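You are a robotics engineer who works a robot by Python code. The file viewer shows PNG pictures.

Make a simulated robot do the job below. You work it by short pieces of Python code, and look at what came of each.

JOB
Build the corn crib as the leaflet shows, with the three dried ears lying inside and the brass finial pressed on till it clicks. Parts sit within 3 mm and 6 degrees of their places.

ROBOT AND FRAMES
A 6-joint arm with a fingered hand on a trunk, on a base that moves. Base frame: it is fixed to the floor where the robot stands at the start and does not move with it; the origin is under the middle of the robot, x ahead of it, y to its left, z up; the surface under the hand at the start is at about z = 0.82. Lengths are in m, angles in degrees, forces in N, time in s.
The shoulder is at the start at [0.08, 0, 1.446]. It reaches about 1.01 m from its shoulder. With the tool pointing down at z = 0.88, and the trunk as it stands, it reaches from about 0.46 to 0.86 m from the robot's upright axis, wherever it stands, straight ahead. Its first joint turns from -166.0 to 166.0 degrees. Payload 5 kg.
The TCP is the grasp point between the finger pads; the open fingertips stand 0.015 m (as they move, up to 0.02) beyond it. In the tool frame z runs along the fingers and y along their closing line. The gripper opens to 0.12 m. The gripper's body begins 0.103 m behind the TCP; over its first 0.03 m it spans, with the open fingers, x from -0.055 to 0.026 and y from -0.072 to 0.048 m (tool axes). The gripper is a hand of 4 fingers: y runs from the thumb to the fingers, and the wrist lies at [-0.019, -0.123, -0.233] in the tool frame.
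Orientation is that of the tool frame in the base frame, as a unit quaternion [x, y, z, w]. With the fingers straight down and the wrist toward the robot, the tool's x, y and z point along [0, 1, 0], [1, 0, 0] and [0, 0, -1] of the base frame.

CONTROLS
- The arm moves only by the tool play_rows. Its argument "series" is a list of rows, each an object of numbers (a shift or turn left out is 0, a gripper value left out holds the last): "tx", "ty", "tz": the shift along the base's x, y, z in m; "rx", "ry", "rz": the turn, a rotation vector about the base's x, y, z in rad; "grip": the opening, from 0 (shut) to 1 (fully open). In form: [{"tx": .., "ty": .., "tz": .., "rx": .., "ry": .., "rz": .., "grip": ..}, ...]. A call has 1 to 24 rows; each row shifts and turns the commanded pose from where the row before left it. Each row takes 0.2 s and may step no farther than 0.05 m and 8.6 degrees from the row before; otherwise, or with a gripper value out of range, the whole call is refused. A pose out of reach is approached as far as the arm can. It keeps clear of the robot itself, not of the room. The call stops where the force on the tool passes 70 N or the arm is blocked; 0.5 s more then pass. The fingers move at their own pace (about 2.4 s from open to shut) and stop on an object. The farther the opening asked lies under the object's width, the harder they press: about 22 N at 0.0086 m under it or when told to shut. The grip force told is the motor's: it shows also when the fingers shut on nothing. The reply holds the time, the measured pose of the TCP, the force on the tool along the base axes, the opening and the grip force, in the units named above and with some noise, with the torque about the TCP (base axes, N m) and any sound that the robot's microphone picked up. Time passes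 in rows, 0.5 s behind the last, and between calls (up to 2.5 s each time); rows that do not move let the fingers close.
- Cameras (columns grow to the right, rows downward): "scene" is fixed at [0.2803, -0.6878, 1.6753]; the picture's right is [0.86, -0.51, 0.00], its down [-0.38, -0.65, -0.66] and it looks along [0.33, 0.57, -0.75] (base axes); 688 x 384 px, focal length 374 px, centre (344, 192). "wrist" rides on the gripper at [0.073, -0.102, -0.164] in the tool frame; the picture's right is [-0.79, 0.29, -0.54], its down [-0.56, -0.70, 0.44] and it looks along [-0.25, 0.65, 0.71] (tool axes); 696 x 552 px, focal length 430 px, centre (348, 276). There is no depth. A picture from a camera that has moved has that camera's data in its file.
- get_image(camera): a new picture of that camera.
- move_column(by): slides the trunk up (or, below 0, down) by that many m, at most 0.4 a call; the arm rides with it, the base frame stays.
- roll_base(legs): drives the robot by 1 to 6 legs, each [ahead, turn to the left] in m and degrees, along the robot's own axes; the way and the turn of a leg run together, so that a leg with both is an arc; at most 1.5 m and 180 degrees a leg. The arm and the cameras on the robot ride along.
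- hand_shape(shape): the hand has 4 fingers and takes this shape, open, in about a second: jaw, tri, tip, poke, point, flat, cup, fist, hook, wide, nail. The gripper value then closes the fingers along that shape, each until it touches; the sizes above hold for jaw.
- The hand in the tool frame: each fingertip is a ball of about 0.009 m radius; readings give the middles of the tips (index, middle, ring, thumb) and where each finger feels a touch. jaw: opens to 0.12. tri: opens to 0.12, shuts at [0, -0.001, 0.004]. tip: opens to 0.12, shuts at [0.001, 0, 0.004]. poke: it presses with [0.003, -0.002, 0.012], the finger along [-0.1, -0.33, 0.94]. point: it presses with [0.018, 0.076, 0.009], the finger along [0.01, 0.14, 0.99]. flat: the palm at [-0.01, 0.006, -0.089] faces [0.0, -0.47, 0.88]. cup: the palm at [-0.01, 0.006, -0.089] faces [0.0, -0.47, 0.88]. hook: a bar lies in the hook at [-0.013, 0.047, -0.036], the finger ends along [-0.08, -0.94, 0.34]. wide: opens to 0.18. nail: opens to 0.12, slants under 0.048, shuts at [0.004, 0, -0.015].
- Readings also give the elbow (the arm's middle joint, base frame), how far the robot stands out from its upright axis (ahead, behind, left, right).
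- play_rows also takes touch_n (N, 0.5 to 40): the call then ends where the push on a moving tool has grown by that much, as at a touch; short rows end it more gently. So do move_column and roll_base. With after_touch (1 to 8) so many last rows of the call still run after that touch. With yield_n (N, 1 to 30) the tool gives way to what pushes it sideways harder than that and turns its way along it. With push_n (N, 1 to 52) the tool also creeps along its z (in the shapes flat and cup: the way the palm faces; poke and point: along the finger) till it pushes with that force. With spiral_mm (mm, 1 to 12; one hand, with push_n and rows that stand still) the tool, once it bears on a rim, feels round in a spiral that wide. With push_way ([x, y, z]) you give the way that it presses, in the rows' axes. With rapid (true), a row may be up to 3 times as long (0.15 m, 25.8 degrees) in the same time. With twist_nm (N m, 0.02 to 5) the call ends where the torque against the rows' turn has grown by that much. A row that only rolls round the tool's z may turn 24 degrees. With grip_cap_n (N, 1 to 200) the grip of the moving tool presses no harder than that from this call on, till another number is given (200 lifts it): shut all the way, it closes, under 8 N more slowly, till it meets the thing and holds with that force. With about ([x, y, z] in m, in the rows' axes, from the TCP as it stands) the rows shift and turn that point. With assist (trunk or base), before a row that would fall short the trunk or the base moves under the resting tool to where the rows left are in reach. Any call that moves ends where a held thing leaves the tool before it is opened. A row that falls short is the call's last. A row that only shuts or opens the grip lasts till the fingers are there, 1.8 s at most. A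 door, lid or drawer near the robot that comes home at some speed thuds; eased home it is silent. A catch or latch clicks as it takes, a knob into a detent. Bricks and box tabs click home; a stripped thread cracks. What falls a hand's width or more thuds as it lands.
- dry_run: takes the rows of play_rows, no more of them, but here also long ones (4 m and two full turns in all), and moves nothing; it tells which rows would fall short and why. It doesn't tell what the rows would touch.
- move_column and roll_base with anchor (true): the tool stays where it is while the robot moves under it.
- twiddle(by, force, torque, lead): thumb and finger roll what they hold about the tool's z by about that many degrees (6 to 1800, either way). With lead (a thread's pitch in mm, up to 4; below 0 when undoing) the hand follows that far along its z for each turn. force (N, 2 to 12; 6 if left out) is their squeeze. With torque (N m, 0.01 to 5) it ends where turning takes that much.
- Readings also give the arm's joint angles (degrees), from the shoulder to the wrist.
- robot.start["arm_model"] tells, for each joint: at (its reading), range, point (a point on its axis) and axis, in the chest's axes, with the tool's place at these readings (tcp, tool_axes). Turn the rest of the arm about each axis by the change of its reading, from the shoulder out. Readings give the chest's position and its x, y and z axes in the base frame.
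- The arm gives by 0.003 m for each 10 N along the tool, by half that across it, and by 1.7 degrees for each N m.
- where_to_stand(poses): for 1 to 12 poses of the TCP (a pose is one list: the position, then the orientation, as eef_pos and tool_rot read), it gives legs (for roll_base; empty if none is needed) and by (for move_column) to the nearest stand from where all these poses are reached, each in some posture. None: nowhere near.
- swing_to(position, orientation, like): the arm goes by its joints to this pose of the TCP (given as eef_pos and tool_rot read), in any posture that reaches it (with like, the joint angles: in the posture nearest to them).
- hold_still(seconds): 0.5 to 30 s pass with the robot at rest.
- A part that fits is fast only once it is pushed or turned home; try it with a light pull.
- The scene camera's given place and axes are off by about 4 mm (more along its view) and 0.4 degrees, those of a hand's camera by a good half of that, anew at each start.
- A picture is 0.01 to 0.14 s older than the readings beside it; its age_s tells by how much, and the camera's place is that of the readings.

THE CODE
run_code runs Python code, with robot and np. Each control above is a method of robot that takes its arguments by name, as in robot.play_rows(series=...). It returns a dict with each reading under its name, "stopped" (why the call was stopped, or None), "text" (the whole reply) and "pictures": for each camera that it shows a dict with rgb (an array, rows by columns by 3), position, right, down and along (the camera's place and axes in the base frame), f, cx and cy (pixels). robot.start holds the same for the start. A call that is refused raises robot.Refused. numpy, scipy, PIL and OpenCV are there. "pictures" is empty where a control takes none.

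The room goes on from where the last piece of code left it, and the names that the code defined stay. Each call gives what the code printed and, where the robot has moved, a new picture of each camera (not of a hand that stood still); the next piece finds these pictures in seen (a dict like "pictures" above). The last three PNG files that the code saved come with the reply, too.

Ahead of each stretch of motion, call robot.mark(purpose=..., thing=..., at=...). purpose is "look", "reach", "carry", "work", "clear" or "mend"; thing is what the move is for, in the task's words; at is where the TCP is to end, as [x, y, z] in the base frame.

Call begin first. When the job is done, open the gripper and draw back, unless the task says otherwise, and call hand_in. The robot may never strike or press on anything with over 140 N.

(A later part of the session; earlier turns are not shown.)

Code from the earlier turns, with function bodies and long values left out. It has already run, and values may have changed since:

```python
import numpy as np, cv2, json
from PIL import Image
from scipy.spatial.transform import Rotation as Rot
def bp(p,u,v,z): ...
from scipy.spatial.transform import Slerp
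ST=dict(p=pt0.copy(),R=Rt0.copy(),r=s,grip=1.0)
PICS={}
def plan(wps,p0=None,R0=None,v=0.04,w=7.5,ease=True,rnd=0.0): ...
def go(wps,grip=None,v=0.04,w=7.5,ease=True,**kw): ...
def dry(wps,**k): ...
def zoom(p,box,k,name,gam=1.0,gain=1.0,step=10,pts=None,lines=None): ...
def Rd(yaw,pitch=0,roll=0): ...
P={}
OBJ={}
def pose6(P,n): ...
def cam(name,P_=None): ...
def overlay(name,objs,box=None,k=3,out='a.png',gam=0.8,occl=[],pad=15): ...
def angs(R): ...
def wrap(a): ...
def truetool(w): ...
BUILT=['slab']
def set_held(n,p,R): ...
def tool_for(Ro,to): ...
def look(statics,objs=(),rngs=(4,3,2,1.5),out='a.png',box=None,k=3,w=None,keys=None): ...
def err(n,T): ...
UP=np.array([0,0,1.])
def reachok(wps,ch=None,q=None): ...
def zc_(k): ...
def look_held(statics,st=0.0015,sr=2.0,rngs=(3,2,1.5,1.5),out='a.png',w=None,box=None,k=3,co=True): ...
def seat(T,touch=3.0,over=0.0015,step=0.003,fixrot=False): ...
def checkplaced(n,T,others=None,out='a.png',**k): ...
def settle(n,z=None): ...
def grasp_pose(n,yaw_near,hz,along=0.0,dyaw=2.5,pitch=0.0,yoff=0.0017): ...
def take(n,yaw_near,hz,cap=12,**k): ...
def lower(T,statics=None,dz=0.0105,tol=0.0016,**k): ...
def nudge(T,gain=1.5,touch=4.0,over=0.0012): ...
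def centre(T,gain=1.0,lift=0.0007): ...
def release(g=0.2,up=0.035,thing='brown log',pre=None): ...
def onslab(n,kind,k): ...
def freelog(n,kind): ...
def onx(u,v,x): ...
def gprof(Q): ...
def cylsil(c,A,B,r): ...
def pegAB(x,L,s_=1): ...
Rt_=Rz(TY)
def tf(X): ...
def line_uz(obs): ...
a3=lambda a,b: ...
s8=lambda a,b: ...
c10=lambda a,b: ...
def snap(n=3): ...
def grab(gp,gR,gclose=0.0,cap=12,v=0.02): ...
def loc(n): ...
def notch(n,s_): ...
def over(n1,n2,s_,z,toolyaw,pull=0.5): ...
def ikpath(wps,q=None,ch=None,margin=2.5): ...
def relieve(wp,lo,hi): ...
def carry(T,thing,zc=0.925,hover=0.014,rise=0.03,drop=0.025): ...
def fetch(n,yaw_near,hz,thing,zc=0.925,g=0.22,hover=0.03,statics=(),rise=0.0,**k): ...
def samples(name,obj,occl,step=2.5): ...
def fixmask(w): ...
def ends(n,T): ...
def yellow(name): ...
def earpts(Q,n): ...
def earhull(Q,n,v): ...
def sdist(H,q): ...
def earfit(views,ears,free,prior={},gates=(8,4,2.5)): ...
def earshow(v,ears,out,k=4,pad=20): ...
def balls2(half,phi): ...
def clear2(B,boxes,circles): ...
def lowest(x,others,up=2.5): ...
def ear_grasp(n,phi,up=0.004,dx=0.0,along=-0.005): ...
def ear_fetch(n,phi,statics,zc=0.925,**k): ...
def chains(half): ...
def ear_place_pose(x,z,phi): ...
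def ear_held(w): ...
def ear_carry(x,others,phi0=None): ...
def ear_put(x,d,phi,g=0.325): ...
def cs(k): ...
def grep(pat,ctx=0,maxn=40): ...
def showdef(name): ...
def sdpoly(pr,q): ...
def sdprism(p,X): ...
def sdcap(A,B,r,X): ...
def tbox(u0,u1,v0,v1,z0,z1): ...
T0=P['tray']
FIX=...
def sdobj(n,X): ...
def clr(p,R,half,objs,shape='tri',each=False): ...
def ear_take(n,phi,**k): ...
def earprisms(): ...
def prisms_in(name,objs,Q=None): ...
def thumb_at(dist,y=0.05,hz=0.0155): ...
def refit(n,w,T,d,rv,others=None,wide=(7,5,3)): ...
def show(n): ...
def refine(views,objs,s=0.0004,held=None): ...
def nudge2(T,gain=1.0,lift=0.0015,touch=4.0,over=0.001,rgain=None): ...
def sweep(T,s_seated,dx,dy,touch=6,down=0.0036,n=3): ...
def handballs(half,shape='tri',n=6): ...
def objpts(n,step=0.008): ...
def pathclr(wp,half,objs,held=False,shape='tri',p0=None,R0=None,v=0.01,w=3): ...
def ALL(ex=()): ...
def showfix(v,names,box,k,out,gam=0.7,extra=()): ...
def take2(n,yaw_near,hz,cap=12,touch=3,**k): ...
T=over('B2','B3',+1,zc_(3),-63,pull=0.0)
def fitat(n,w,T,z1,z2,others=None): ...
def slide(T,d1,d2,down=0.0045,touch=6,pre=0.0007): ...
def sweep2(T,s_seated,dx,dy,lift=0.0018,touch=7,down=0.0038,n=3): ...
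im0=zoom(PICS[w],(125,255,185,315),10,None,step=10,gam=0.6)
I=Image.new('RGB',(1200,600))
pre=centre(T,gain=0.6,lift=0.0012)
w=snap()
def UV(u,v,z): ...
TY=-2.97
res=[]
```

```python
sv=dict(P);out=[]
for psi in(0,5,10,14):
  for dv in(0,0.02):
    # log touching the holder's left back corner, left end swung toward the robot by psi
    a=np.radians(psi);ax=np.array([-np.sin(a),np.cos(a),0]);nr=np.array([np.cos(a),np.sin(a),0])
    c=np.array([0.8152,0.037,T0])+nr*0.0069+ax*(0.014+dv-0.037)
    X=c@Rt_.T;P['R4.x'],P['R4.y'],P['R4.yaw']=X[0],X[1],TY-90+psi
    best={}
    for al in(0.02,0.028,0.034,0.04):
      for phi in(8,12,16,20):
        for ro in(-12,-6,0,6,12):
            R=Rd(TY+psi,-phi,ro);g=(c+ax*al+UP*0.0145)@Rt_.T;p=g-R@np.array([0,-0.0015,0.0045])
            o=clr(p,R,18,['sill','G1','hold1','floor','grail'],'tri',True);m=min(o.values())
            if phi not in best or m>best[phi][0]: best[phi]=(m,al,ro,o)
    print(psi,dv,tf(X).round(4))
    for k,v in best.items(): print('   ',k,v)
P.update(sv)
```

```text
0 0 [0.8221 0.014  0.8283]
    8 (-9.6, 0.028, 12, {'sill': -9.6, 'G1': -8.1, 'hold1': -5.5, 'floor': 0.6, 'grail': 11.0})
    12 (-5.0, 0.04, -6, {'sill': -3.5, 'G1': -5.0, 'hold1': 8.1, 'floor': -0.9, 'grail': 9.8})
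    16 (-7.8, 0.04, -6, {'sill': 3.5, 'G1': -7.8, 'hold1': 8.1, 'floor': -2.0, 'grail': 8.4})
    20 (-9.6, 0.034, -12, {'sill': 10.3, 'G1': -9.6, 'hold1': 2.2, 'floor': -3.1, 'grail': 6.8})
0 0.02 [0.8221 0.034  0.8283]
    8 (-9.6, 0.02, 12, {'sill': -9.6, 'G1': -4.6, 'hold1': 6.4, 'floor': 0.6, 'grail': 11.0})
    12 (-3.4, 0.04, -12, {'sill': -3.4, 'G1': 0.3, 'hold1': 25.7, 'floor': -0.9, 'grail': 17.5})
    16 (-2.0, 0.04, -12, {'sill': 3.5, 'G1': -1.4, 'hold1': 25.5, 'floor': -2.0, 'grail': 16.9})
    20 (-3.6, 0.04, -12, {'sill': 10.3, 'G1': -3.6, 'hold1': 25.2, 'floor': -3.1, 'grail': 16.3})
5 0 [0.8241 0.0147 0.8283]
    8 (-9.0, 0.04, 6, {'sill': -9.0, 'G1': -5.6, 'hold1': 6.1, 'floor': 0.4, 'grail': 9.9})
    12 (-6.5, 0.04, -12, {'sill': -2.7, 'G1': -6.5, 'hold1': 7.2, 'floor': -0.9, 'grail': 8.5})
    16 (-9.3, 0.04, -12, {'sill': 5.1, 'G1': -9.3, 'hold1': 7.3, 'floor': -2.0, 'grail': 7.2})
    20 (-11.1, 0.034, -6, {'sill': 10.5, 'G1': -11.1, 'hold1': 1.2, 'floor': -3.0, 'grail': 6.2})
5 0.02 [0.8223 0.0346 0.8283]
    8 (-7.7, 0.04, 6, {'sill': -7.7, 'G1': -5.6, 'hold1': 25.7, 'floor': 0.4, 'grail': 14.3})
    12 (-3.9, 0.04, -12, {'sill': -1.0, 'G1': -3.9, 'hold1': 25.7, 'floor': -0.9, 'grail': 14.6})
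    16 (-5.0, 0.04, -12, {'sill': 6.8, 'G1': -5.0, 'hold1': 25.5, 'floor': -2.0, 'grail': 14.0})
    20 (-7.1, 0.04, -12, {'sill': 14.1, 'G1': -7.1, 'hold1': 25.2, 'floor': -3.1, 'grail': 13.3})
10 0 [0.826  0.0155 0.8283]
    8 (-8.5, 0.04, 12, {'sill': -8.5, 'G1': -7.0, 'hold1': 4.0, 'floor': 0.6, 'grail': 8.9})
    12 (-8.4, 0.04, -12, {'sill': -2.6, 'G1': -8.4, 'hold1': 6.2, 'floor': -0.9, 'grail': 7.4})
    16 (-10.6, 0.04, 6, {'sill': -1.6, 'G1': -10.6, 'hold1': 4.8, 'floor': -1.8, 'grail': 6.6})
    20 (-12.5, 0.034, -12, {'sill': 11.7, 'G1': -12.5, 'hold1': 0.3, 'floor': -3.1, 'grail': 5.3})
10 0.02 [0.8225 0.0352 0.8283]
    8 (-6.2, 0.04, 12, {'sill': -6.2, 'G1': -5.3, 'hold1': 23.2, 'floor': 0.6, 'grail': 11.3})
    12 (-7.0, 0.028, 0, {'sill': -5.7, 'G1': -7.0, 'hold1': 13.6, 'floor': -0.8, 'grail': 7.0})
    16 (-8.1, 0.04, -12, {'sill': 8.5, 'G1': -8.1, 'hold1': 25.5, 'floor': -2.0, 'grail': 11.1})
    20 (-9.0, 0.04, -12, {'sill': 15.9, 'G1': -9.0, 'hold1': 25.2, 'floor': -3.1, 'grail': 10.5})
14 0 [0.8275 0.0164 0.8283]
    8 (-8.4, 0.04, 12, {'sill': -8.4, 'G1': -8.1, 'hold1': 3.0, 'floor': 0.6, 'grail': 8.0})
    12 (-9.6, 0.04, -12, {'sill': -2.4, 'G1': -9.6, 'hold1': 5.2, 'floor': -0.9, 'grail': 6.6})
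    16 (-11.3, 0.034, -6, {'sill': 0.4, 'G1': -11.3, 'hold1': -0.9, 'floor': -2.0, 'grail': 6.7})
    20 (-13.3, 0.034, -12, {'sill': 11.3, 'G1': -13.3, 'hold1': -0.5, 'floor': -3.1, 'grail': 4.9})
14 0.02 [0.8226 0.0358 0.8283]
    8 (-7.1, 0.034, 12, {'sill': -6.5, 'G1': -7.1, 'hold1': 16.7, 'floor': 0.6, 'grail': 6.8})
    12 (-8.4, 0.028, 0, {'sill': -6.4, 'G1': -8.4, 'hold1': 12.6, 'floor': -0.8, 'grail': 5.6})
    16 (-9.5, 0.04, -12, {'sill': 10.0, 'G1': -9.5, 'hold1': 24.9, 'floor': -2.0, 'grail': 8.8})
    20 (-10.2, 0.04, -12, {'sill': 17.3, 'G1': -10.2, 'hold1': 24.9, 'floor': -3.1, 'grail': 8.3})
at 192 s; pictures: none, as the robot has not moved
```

```python
print(tf(pose6(P,'P2')[1]),P['P2.yaw'],P['P2.roll'])
showfix('S85',['sill','hold2','P2'],(330,110,520,290),7,'a.png',gam=1.0)
def panel_pinch(n,v,depth,phi=0,roll=0,yoff=0.001):
    Rp,tp_=pose6(P,n);c0=tf(tp_);c=tp_-Rp[:,0]*(v-c0[1])*np.sign(-Rp[1,0])+Rp[:,2]*(P['pH']-depth)
    R=Rd(wrap(P[n+'.yaw']+90),-phi,roll);return c-R@np.array([0,-yoff,0.0045]),R
for ro in(-6,0,6):
    gp,gR=panel_pinch('P2',-0.275,0.013,0,ro);print(ro,gp,tf(gp),[clr(gp+UP*h,gR,21,['sill','wall','G2'],each=True) for h in(0,0.03)],gR[:,2])
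gp,gR=panel_pinch('P2',-0.275,0.013,0,0)
hov=gp+UP*0.028
def smooth(pts,n=3):
    pts=[np.array(p,float) for p in pts]
    for _ in range(n):
        q=[pts[0]]
        for i in range(len(pts)-1):
            a,b=pts[i],pts[i+1];L=np.linalg.norm(b-a);f=min(0.25,0.03/max(L,1e-6))
            if i>0: q.append(a+(b-a)*f)
            if i<len(pts)-2: q.append(b+(a-b)*f)
        pts=q+[pts[-1]]
    return pts
def flow(pts,R0,R1,f0=0.0,f1=1.0,n=2):
    ps=np.array(smooth(pts,n));s_=np.r_[0,np.cumsum(np.linalg.norm(np.diff(ps,axis=0),axis=1))];s_/=s_[-1]
    sl=Slerp([0,1],Rot.from_matrix([R0,R1]));return [(p,sl(float(np.clip((x-f0)/(f1-f0),0,1))).as_matrix()) for p,x in zip(ps[1:],s_[1:])]
wp=flow([ST['p'],ST['p']+[0.015,-0.06,0.008],UV(0.755,-0.262,0.952),hov+UP*0.008,hov],ST['R'],gR,0,0.6)
o=pathclr(wp,21,list(dict.fromkeys(ALL())));reachok(wp+[(gp,gR)]);print(ikpath(wp)[0],len(plan(wp)))
```

```text
[ 0.8081 -0.2544  0.8283] -92.97861486353091 -0.06095744720880022
-6 [ 0.7939 -0.3161  0.9111] [ 0.8092 -0.2745  0.9111] [{'sill': 10.7, 'wall': 36.8, 'G2': 39.1}, {'sill': 14.9, 'wall': 36.8, 'G2': 58.1}] [-0.0054 -0.1044 -0.9945]
0 [ 0.7938 -0.3166  0.9111] [ 0.8092 -0.275   0.9111] [{'sill': 18.6, 'wall': 36.8, 'G2': 39.1}, {'sill': 19.6, 'wall': 36.8, 'G2': 58.2}] [ 0.  0. -1.]
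6 [ 0.7938 -0.317   0.9111] [ 0.8092 -0.2755  0.9111] [{'sill': 24.2, 'wall': 36.8, 'G2': 39.2}, {'sill': 22.0, 'wall': 36.8, 'G2': 58.3}] [ 0.0054  0.1044 -0.9945]
hand {'R3': (11.0, 0.0), 'P2': (12.3, 1.0), 'sill': (16.4, 0.96)}
ik err 0.0 qmin [ -48.   23.   59.  -40. -112.  -33.] qmax [ 34.  40.  91.  19. -65.  98.] end [ 33.  36.  61.  19. -65. -33.]
3.371249240693094e-05 21
at 192 s; pictures: a.png
```

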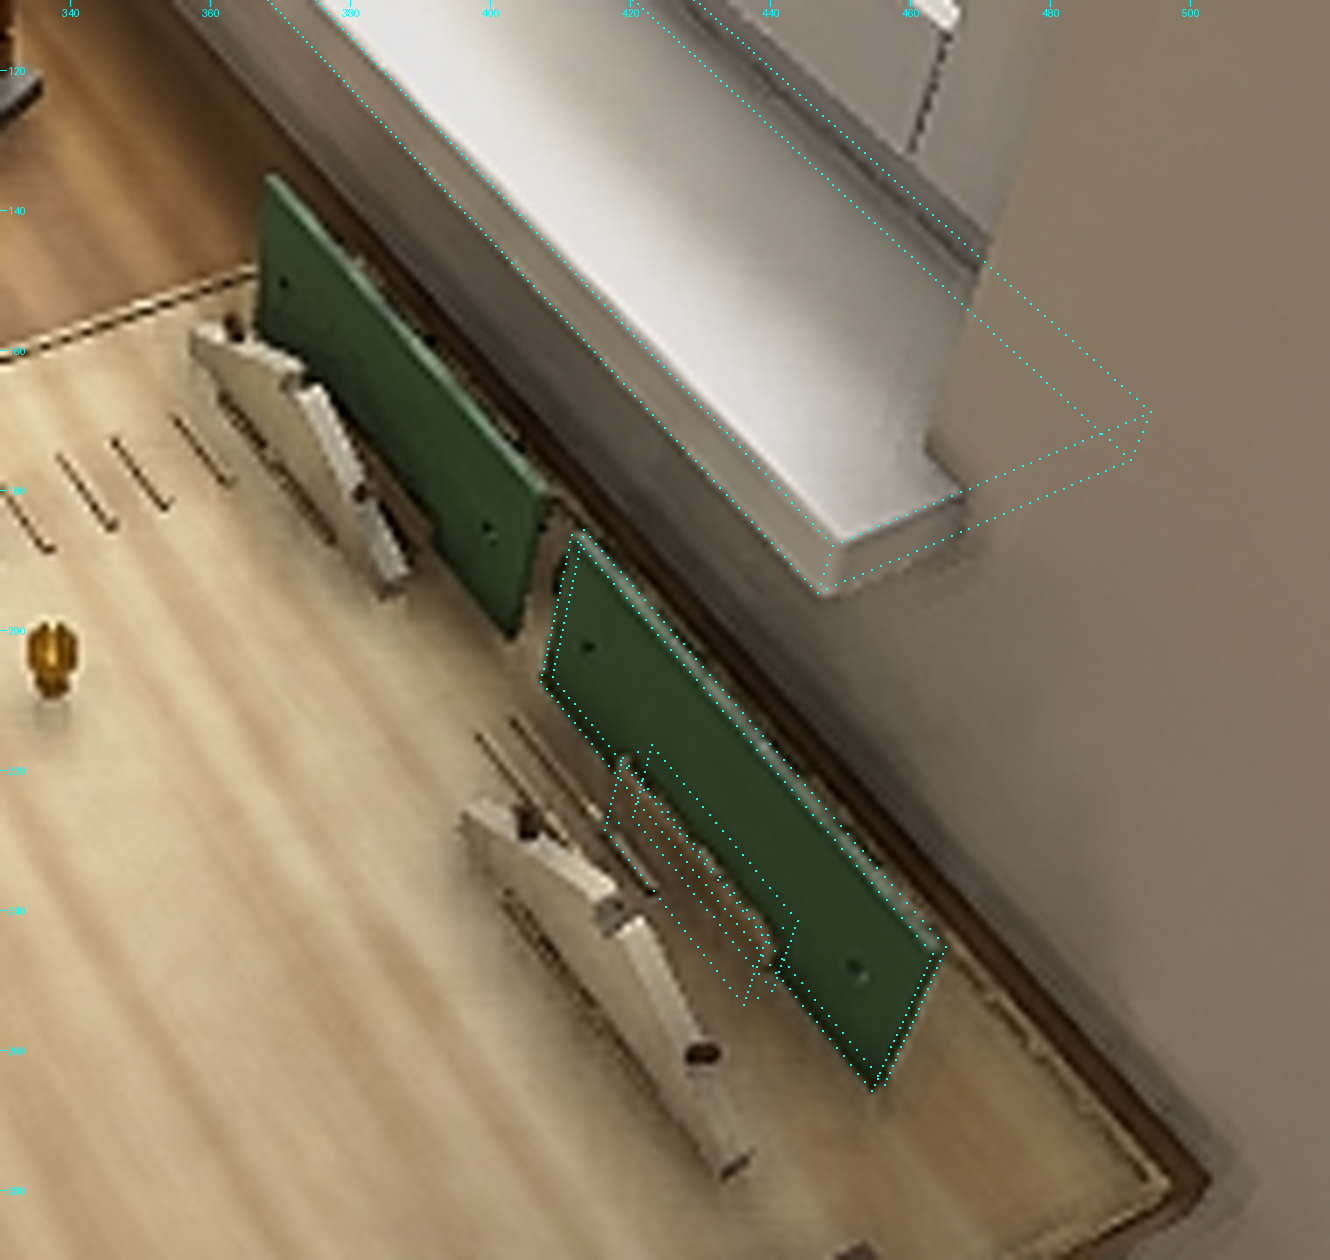

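```python
robot.mark(purpose='reach',thing='green roof panel',at=gp.tolist());go(wp,grip=0.18)
w=look(['P1','G1','G2'],['P2'],box=(0,0,600,552),k=2.4)
showfix(w,['sill','hold2','B6','rim'],(0,0,696,552),2.2,'b.png')
```

```text
t=196.6 p=[0.7936, -0.3181, 0.9386] F=[-0.5, -0.1, 0.2] T=[-0.03, -0.01, -0.01] w=0.0207 gf=0.0 q=[32.8, 36.8, 0.0, 64.6, 18.9, -69.7, -31.6] stop=None | joints allow a turn about the tool's z of: [100.0, -40.0]
W86 [ 0.7933 -0.317   0.9384] [-2.75  0.09  0.28]
W86.tx=-0.12±0.24; W86.ty=0.30±0.28; W86.tz=-0.34±0.15; W86.rx=0.00±0.06; W86.ry=0.03±0.05; W86.rz=0.06±0.04; P2.x=793.83±0.06; P2.y=-296.27±0.10; P2.yaw=-93.05±0.05
W86/P1:103,0.22  W86/G2:213,0.22  W86/P2:154,0.20
at 197 s; pictures: scene, wrist, a.png, b.png
```

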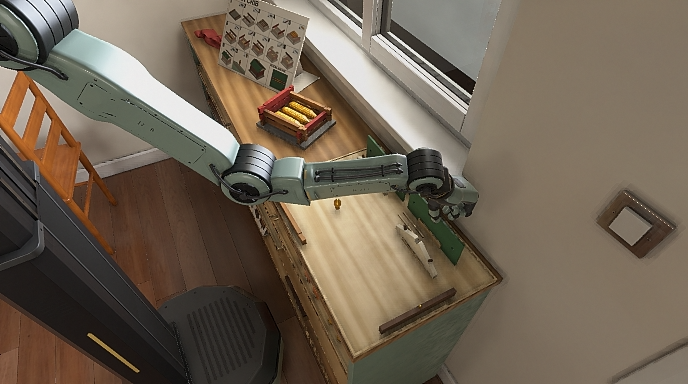

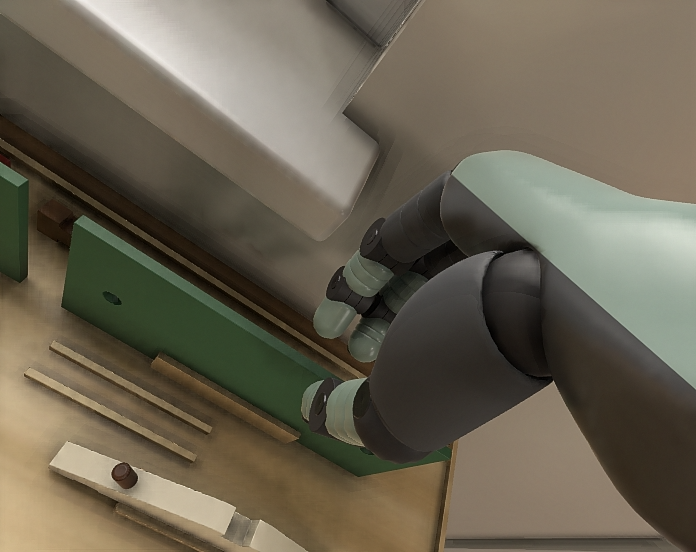

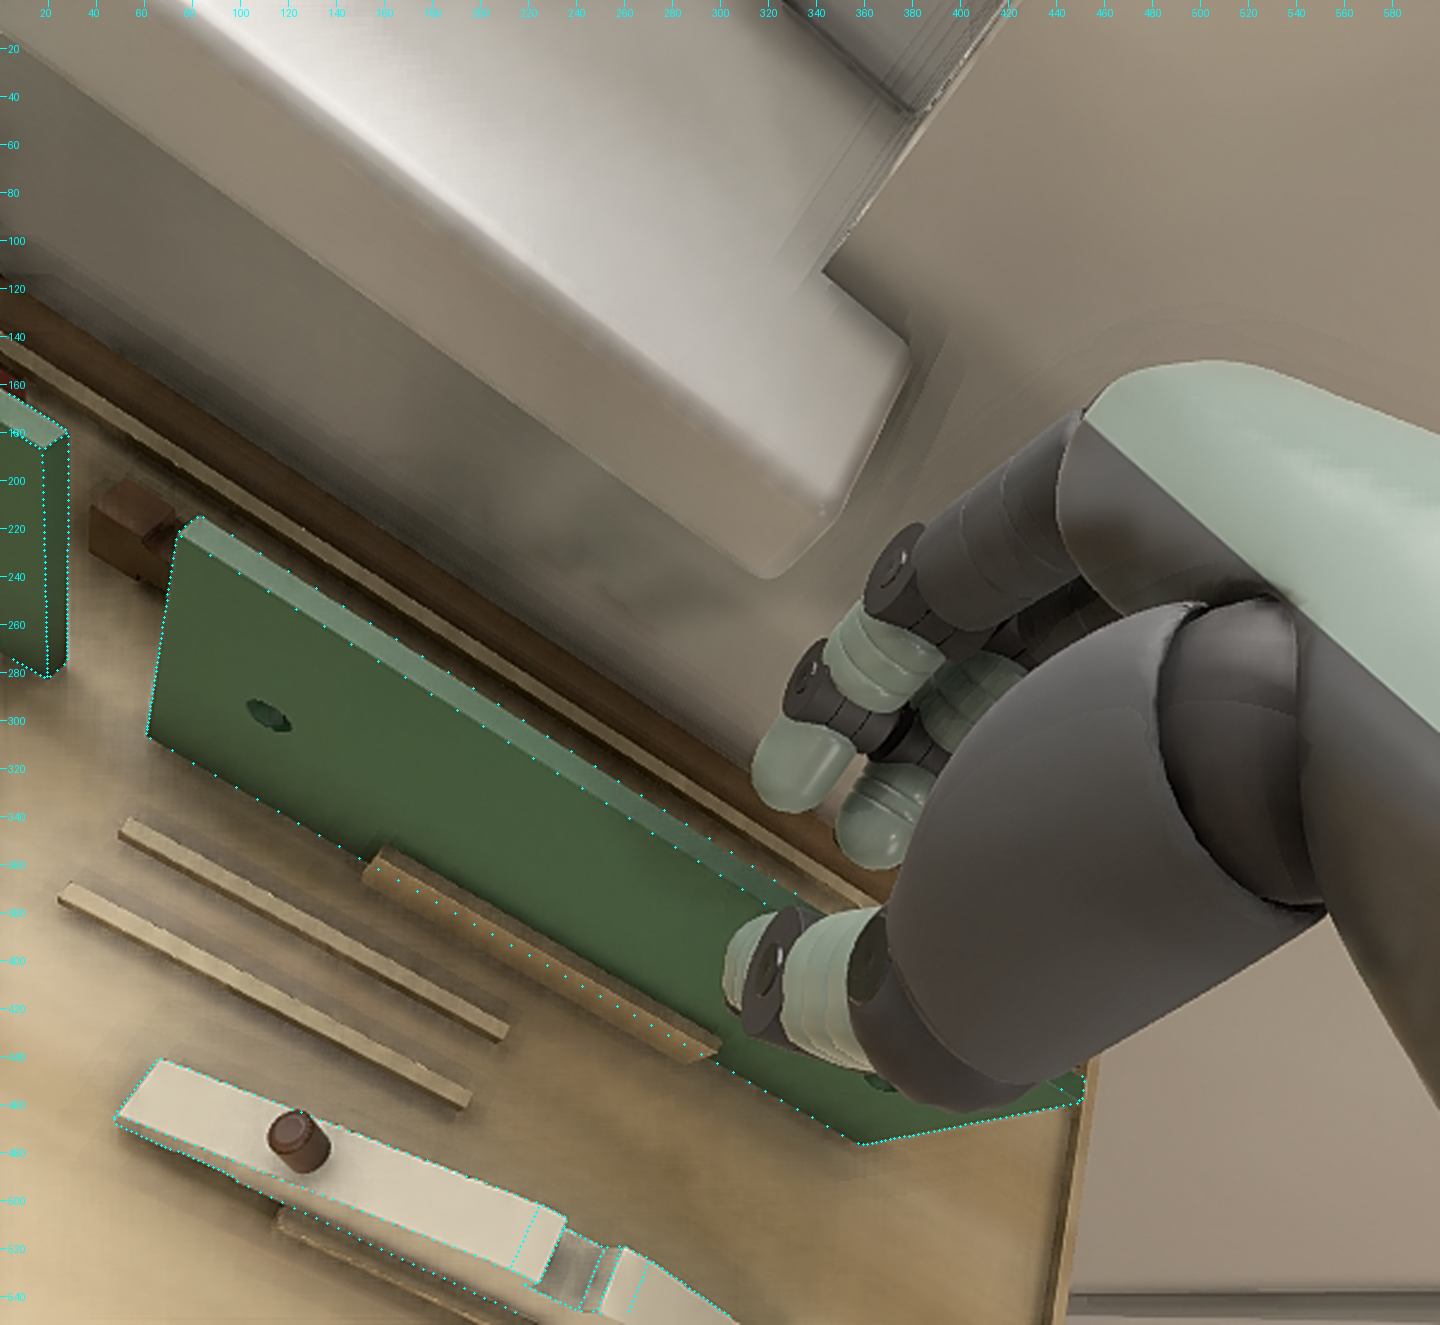

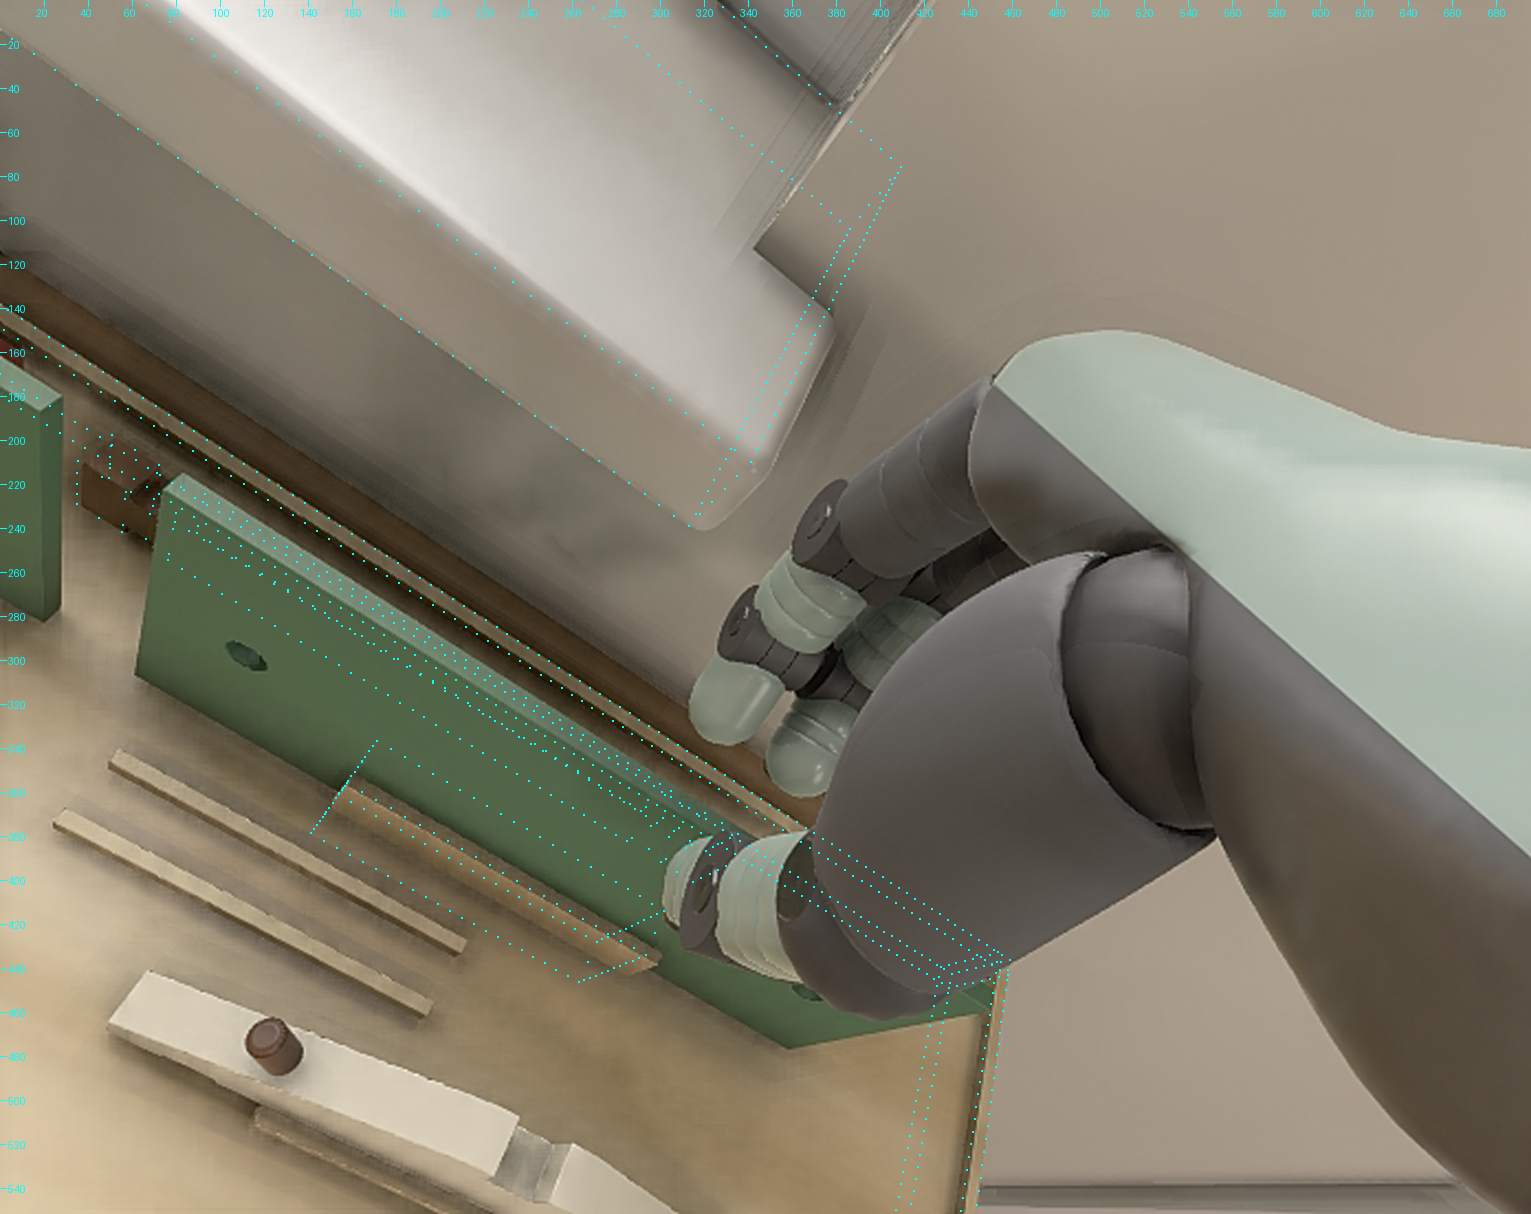

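```python
c=cam('W86')
for uv,z in(((157,354),T0+0.02),((300.5,435.5),T0+0.02),((298,439),T0+0.02),((151,365.5),T0),((290,443),T0),((343,112.5),0.978),((378,143),0.978),((346,213),0.978),((318,241),0.952)): print(uv,tf(bp(c,*uv,z)).round(4))
c=cam('W75')
for uv,z in(((262.5,205),T0+0.02),((324,122),T0+0.02),((252,220),T0)): print(uv,tf(bp(c,*uv,z)).round(4))
FIX['sill']=[tbox(0.849,1.0,-0.237,1.2,0.952,0.978)]
gp,gR=panel_pinch('P2',-0.275,0.013,0,0)
r=grab(gp,gR,cap=14);w=snap();set_held('P2',ST['p'],ST['R']);w=look_held(['P1','G2'],co=False,box=(0,0,600,552),k=2.4)
```

```text
(157, 354) [ 0.8018 -0.2041  0.8483]
(300.5, 435.5) [ 0.8024 -0.3045  0.8483]
(298, 439) [ 0.7997 -0.3038  0.8483]
(151, 365.5) [ 0.8015 -0.2051  0.8283]
(290, 443) [ 0.8023 -0.3073  0.8283]
(343, 112.5) [ 0.9118 -0.21    0.978 ]
(378, 143) [ 0.9106 -0.2343  0.978 ]
(346, 213) [ 0.8492 -0.2356  0.978 ]
(318, 241) [ 0.85   -0.2355  0.952 ]
(262.5, 205) [0.8157 0.0407 0.8483]
(324, 122) [ 0.8155 -0.0585  0.8483]
(252, 220) [0.8154 0.0389 0.8283]
t=198.7 p=[0.7944, -0.3179, 0.9114] F=[-0.7, -0.3, 0.7] T=[-0.03, -0.03, 0.07] w=0.0023 gf=14.2 q=[32.5, 36.6, 0.0, 60.6, 18.9, -65.4, -32.5] stop=None | mean force: [0.01, -0.17, 0.26] ; touch: [[0.0111, 0.0025, 0.004], [-0.0113, 0.0028, 0.0056], -, [0.0, -0.0028, 0.0035]] ; joints allow a turn about the tool's z of: [100.0, -30.0]
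W87 [ 0.7942 -0.3165  0.9119] [-3.16  0.35 -0.07]
in hand [20.2831 -0.9316 83.5151] [ 179.89   -0.07 -179.71]
W88 [ 0.7942 -0.3165  0.9119] [-3.16  0.35 -0.07]
W88.tx=-0.07±0.23; W88.ty=0.67±0.33; W88.tz=0.37±0.17; W88.rx=0.05±0.07; W88.ry=0.03±0.06; W88.rz=0.08±0.04; P2.x=793.46±0.11; P2.y=-296.28±0.10; P2.z=828.28±0.26; P2.yaw=-92.74±0.08; P2.pitch=-0.05±0.13; P2.roll=-0.57±0.10
W88/P1:106,0.10  W88/G2:217,0.25  W88/P2:171,0.19
in hand [20.5638 -1.3646 83.0738] [179.54   0.02 179.7 ]
at 199 s; pictures: scene, wrist, a.png
```

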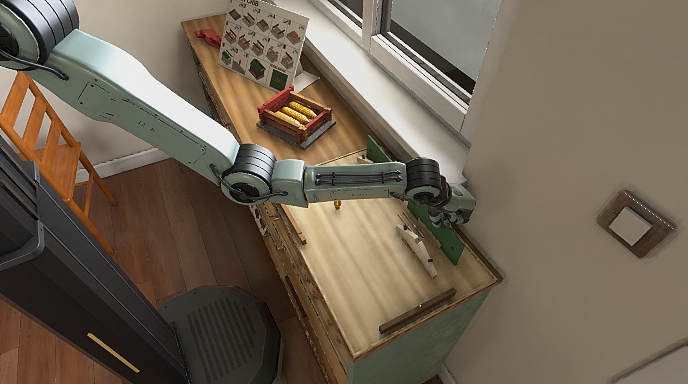

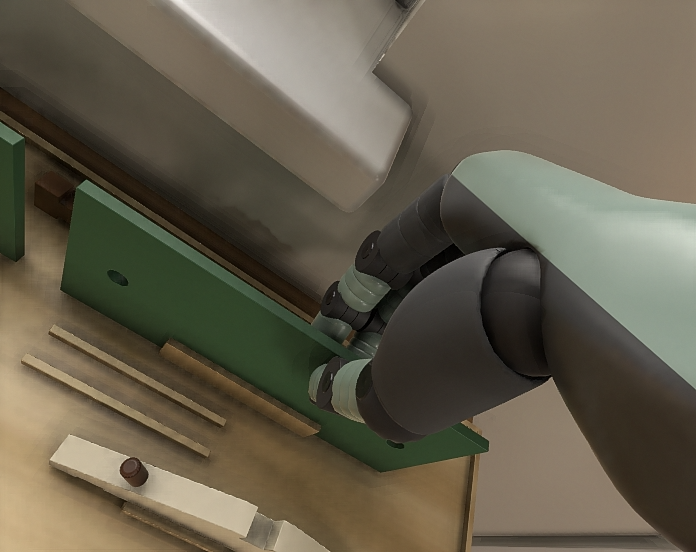

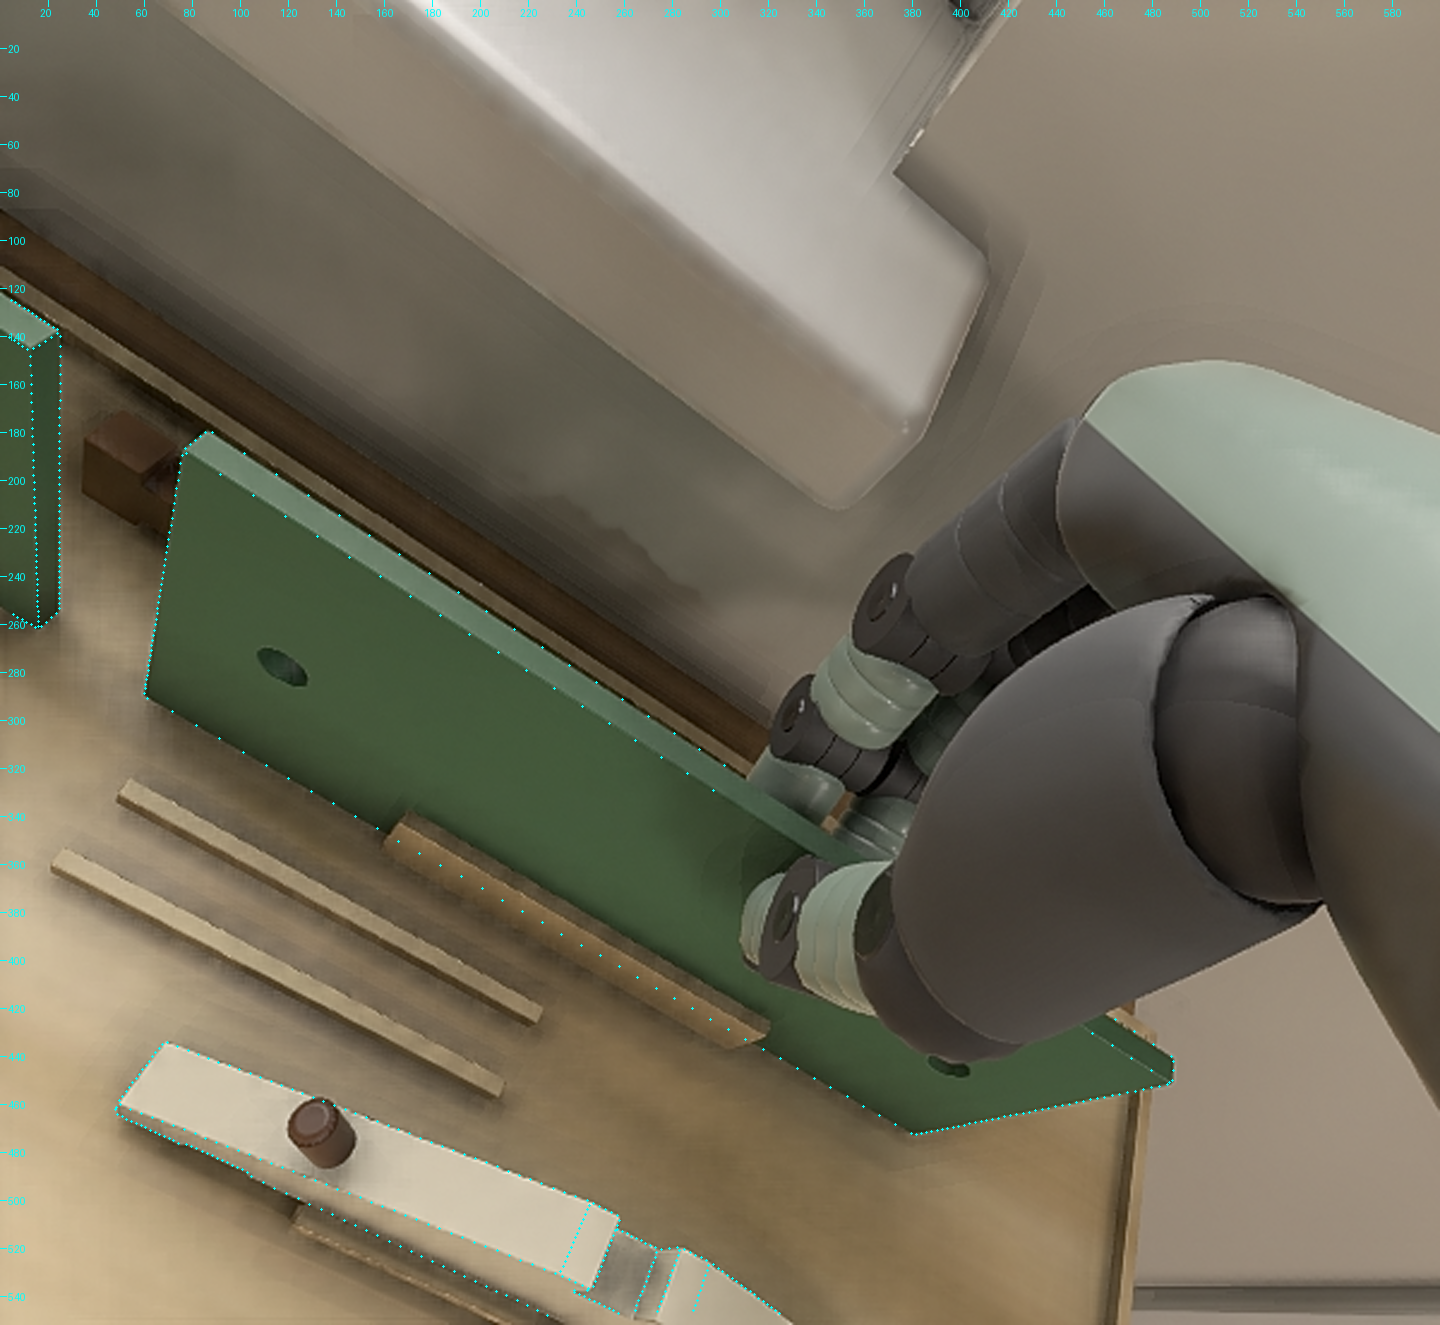

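```python
FIX['hold1']=[tbox(0.8005,0.8155,-0.061,0.040,0.8,T0+0.020)];FIX['hold2']=[tbox(0.8005,0.8155,-0.305,-0.204,0.8,T0+0.020)];FIX['wall']=[tbox(0.910,1.0,-1,1.2,0.5,2)]
c=cam('W65')
for uv in((263,228),(285,194),(301,171),(318,147),(330,128),(345,105)): print(tf(bp(c,*uv,T0)).round(4),end=' ')
print()
def lean_pose(ub,vc,tilt,tip=1.6):
    R=Rot.from_euler('ZYX',[TY-90,0,tilt],degrees=True).as_matrix();R=Rot.from_rotvec(Rt_[:,0]*np.radians(tip)).as_matrix()@R
    piv=UV(ub,vc,T0+0.0032)          # near bottom corner, mid length
    return R,piv+R[:,1]*P['pT']/2
TL=lean_pose(0.618,0.082,40)
tp,tR=tool_for(*TL);print(tf(tp),angs(tR),clr(tp,tR,11,['B1','floor','finial','rim','slab'],each=True))
p0=ST['p'];hov=tp+UP*0.014
wp=[(p0+UP*0.03,ST['R'])]+flow([p0+UP*0.03,p0+UP*0.070,UV(0.70,-0.235,0.981),UV(0.60,-0.02,0.962),hov+UP*0.02,hov],ST['R'],tR,0.28,0.92)
o=pathclr(wp,11,list(dict.fromkeys(ALL(['P2']))),held=True);reachok(wp+[(tp,tR)]);print(len(plan(wp)))
dry(wp,v=0.1,w=20)
```

```text
[0.5926 0.0615 0.8283] [0.6268 0.0623 0.8283] [0.6537 0.0623 0.8283] [0.6855 0.0622 0.8283] [0.7124 0.0629 0.8283] [0.7492 0.0636 0.8283] 
[0.5674 0.0596 0.8969] [ -4.92 -40.26   2.5 ] {'B1': 54.7, 'floor': 46.5, 'finial': 86.9, 'rim': 74.8, 'slab': 164.3}
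hand {'sill': (15.3, 0.0)}
held {'G2': (15.8, 0.25), 'P1': (21.2, 0.12), 'floor': (9.7, 0.0), 'table': (14.0, 0.0), 'rim': (14.0, 1.0), 'hold2': (-5.0, 0.0), 'finial': (-2.6, 0.92)}
ik err 0.0 qmin [ -7. -29.  66. -56. -86. -30.] qmax [ 34.  37. 125.  22. -12.  60.] end [ -7. -29. 113. -56. -12.  60.]
14
would fall short: row 5, 6, 7 (row 5: the arm would meet the robot's body; short by 0.011 m and 1.0 degrees; no clear posture reaches the last pose from here; it does with the base -0.1 m ahead and 0.0 to the left; it does with the tool turned by [2.0, 30.0, 1.0] degrees about the base axes; with assist the robot looks for a place from which the rows are in reach)
fingertips at the last pose, as now bent (base frame): [[0.581, 0.04, 0.916], [0.581, 0.018, 0.915], [0.519, -0.002, 0.957], [0.565, 0.03, 0.902]]
at 199 s; pictures: scene, wrist
```

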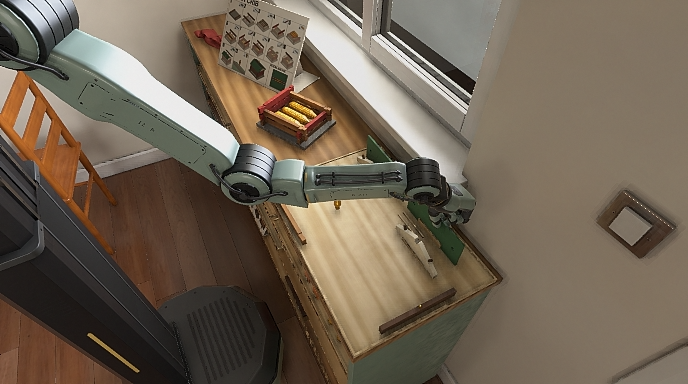

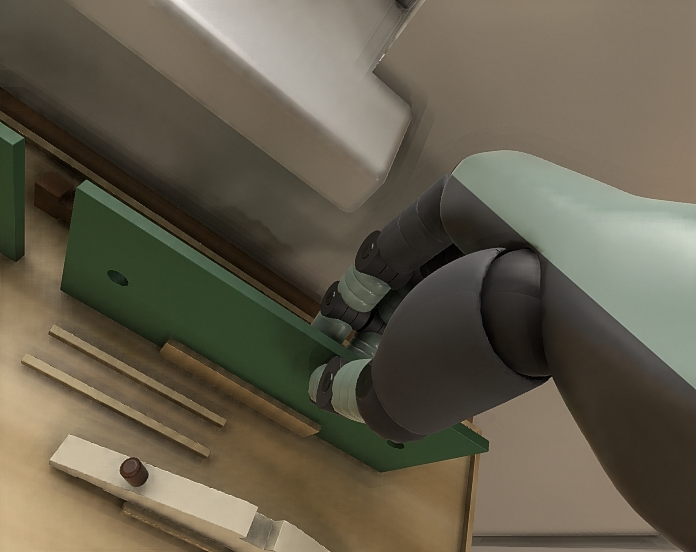

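```python
FIX['erail']=[tbox(u,u+0.0035,0.012,0.0625,0.8,T0+0.005) for u in(0.593,0.627,0.6537,0.6855,0.7124,0.746)]
def lean_pose(ub,vc,tilt,tip=1.6,z=0.0032):
    """tilt>0: top toward the robot; ub: u of the bottom corner it hinges on"""
    R=Rot.from_euler('ZYX',[TY-90,0,tilt],degrees=True).as_matrix();R=Rot.from_rotvec(Rt_[:,0]*np.radians(tip)).as_matrix()@R
    return R,UV(ub,vc,T0+z)+R[:,1]*P['pT']/2*np.sign(tilt)
def rest_tilt(n,ub,vc,sg,p,R,half,t0):
    """largest tilt the panel reaches from t0 before it meets the hand; also the gap to the parts above it"""
    B=handballs(half,n=12);X=B[:,:3]@R.T+p;under=(B[:,1]*sg<0)&(B[:,2]>-0.04);pr=OBJ[n](P)[0]
    for t in np.arange(t0,89,0.25):
        Rp,t_=lean_pose(ub,vc,sg*t);d=sdprism((pr[0],pr[1],pr[2],Rp,t_),X)-B[:,3]
        if d[under].min()<0: break
    return t,round(1000*d[~under].min(),1)
ub,vc=0.529,0.082
TL=lean_pose(ub,vc,-10);tp,tR=tool_for(*TL);print(tf(tp),angs(tR))
def tip_pose(ub,vc,sg,tilt,rad,half,R,vtool):
    f,t=chains(half);b=np.array([0,f[0,0]-1,f[0,1]+1.5] if sg<0 else [0,t[0,0]+0.5,t[0,1]+3.8])/1000;a=np.radians(tilt)
    c=UV(ub-sg*(rad*np.sin(a)+0.009*np.cos(a)),vtool,T0+0.0025+rad*np.cos(a)-0.009*np.sin(a));return c-R@b
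vt=tf(tp)[1];Rl=Rd(TY,10)
SEQ=[(14,.078,15),(20,.077,20),(26,.077,25),(32,.077,30),(38,.078,35),(44,.079,40),(49,.080,42),(54,.082,42),(59,.085,42),(64,.088,42),(68,.091,42),(72,.094,42),(75,.097,42),(77,.100,42),(78,.103,42),(78.5,.106,42)]
t0=10
for tl,rad,half in SEQ:
    p=tip_pose(ub,vc,-1,tl,rad,half,Rl,vt);t0,g=rest_tilt('P2',ub,vc,-1,p,Rl,half,max(5,t0-3))
    print(tl,tf(p).round(4),'tilt',t0,'gap',g,clr(p,Rl,half,['erail','floor','B1','finial'],each=True))
```

```text
[0.5413 0.0591 0.9131] [-3.16  9.71  1.56]
14 [0.5446 0.0591 0.9128] tilt 14.0 gap 4.7 {'erail': 68.8, 'floor': 67.0, 'B1': 64.1, 'finial': 88.8}
20 [0.5468 0.0591 0.9094] tilt 20.0 gap 14.0 {'erail': 63.9, 'floor': 62.8, 'B1': 60.6, 'finial': 85.8}
26 [0.5489 0.0591 0.9063] tilt 26.0 gap 20.0 {'erail': 57.6, 'floor': 58.8, 'B1': 57.2, 'finial': 83.0}
32 [0.5505 0.0591 0.9024] tilt 32.0 gap 20.5 {'erail': 51.1, 'floor': 54.0, 'B1': 53.0, 'finial': 80.1}
38 [0.5522 0.0591 0.8986] tilt 38.0 gap 20.0 {'erail': 45.2, 'floor': 49.4, 'B1': 49.0, 'finial': 77.4}
44 [0.5535 0.0591 0.8941] tilt 35.0 gap 14.6 {'erail': 39.1, 'floor': 44.1, 'B1': 44.1, 'finial': 74.5}
49 [0.5564 0.0591 0.8895] tilt 32.0 gap 7.3 {'erail': 34.2, 'floor': 39.2, 'B1': 41.3, 'finial': 71.2}
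54 [0.5618 0.0591 0.8848] tilt 30.25 gap 3.7 {'erail': 29.6, 'floor': 34.4, 'B1': 41.1, 'finial': 67.3}
59 [0.5676 0.0591 0.8799] tilt 33.75 gap 2.5 {'erail': 26.0, 'floor': 29.6, 'B1': 42.2, 'finial': 63.8}
64 [0.5732 0.0591 0.8743] tilt 36.75 gap 1.0 {'erail': 22.7, 'floor': 24.0, 'B1': 43.8, 'finial': 60.7}
68 [0.5779 0.0591 0.8696] tilt 39.5 gap 0.3 {'erail': 16.4, 'floor': 19.2, 'B1': 46.1, 'finial': 58.6}
72 [0.5823 0.0591 0.8643] tilt 42.5 gap -0.4 {'erail': 9.9, 'floor': 14.0, 'B1': 48.6, 'finial': 57.1}
75 [0.5862 0.0591 0.8603] tilt 45.75 gap -3.5 {'erail': 5.1, 'floor': 9.9, 'B1': 51.4, 'finial': 56.1}
77 [0.5896 0.0591 0.8576] tilt 49.5 gap -5.8 {'erail': 2.2, 'floor': 7.2, 'B1': 54.3, 'finial': 55.6}
78 [0.5928 0.0591 0.8565] tilt 88.75 gap 11.0 {'erail': 1.2, 'floor': 6.1, 'B1': 57.3, 'finial': 55.3}
78.5 [0.5958 0.0591 0.8562] tilt 88.75 gap 10.6 {'erail': 1.7, 'floor': 5.8, 'B1': 60.3, 'finial': 55.1}
at 199 s; pictures: none, as the robot has not moved
```

```python
def rest_tilt(n,ub,vc,sg,p,R,half,t0):
    B=handballs(half,n=12);X=B[:,:3]@R.T+p;under=(B[:,1]*sg<0)&(B[:,2]>-0.04)&(B[:,0]>-0.02);pr=OBJ[n](P)[0]
    for t in np.arange(t0,89,0.25):
        Rp,t_=lean_pose(ub,vc,sg*t);d=sdprism((pr[0],pr[1],pr[2],Rp,t_),X)-B[:,3]
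        if d[under].min()<0: break
    return t,round(1000*d[~under].min(),1)
SEQ=[(14,.078,15),(20,.077,20),(26,.077,25),(32,.077,30),(38,.078,35),(44,.079,40),(49,.080,42),(54,.082,42),(59,.084,42),(64,.086,42),(68,.088,42),(72,.090,42),(75,.092,42),(77,.094,42),(78,.097,42),(78.3,.100,42),(78.5,.103,42),(78.5,.106,42)]
for tl,rad,half in SEQ:
    p=tip_pose(ub,vc,-1,tl,rad,half,Rl,vt);t0,g=rest_tilt('P2',ub,vc,-1,p,Rl,half,tl-6)
    print(tl,rad,tf(p).round(4),'tilt',t0,'gap',g,clr(p,Rl,half,['erail','floor'],each=True))
hov=tp+UP*0.012
wp=[(p0+UP*0.03,ST['R'])]+flow([p0+UP*0.03,p0+UP*0.070,UV(0.68,-0.235,0.982),UV(0.545,-0.07,0.975),hov+UP*0.02,hov],ST['R'],tR,0.3,0.9)
o=pathclr(wp,11,list(dict.fromkeys(ALL(['P2']))),held=True);reachok(wp+[(tp,tR)]);print(len(plan(wp)))
dry(wp+[(tp,tR),(p,Rl)],v=0.05,w=20)
```

```text
14 0.078 [0.5446 0.0591 0.9128] tilt 14.0 gap 4.7 {'erail': 68.8, 'floor': 67.0}
20 0.077 [0.5468 0.0591 0.9094] tilt 20.0 gap 10.1 {'erail': 63.9, 'floor': 62.8}
26 0.077 [0.5489 0.0591 0.9063] tilt 26.0 gap 7.1 {'erail': 57.6, 'floor': 58.8}
32 0.077 [0.5505 0.0591 0.9024] tilt 32.0 gap 4.3 {'erail': 51.1, 'floor': 54.0}
38 0.078 [0.5522 0.0591 0.8986] tilt 38.0 gap 5.1 {'erail': 45.2, 'floor': 49.4}
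44 0.079 [0.5535 0.0591 0.8941] tilt 44.0 gap 8.3 {'erail': 39.1, 'floor': 44.1}
49 0.08 [0.5564 0.0591 0.8895] tilt 48.5 gap 9.8 {'erail': 34.2, 'floor': 39.2}
54 0.082 [0.5618 0.0591 0.8848] tilt 53.0 gap 10.0 {'erail': 29.6, 'floor': 34.4}
59 0.084 [0.5668 0.0591 0.8794] tilt 57.75 gap 10.3 {'erail': 25.3, 'floor': 29.0}
64 0.086 [0.5714 0.0591 0.8735] tilt 62.5 gap 10.4 {'erail': 21.4, 'floor': 23.1}
68 0.088 [0.5751 0.0591 0.8685] tilt 66.75 gap 11.1 {'erail': 16.7, 'floor': 18.1}
72 0.09 [0.5785 0.0591 0.8631] tilt 71.0 gap 11.5 {'erail': 10.3, 'floor': 12.8}
75 0.092 [0.5813 0.0591 0.859 ] tilt 74.5 gap 10.3 {'erail': 5.3, 'floor': 8.6}
77 0.094 [0.5837 0.0591 0.8562] tilt 77.0 gap 7.8 {'erail': 1.8, 'floor': 5.9}
78 0.097 [0.5869 0.0591 0.8552] tilt 79.25 gap 6.9 {'erail': -0.0, 'floor': 4.9}
78.3 0.1 [0.5899 0.0591 0.8553] tilt 86.3 gap 9.1 {'erail': -0.0, 'floor': 5.0}
78.5 0.103 [0.5929 0.0591 0.8556] tilt 88.75 gap 10.1 {'erail': 0.3, 'floor': 5.2}
78.5 0.106 [0.5958 0.0591 0.8562] tilt 88.75 gap 10.6 {'erail': 1.7, 'floor': 5.8}
hand {'sill': (15.3, 0.0)}
held {'G2': (16.5, 0.22), 'P1': (21.8, 0.11), 'floor': (9.8, 0.0), 'table': (14.1, 0.0), 'rim': (12.0, 1.0), 'hold2': (-5.0, 0.0), 'finial': (24.5, 0.54)}
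ik err 0.0 qmin [  -2.   -7.   66.   -1. -100.  -30.] qmax [ 35.  37. 131.  18. -70.   5.] end [ -2.  -7. 125.  -1. -91.   5.]
15
every row is in reach
fingertips at the last pose, as now bent (base frame): [[0.608, 0.038, 0.852], [0.607, 0.016, 0.851], [0.601, -0.005, 0.925], [0.587, 0.028, 0.855]]
at 199 s; pictures: scene, wrist
```

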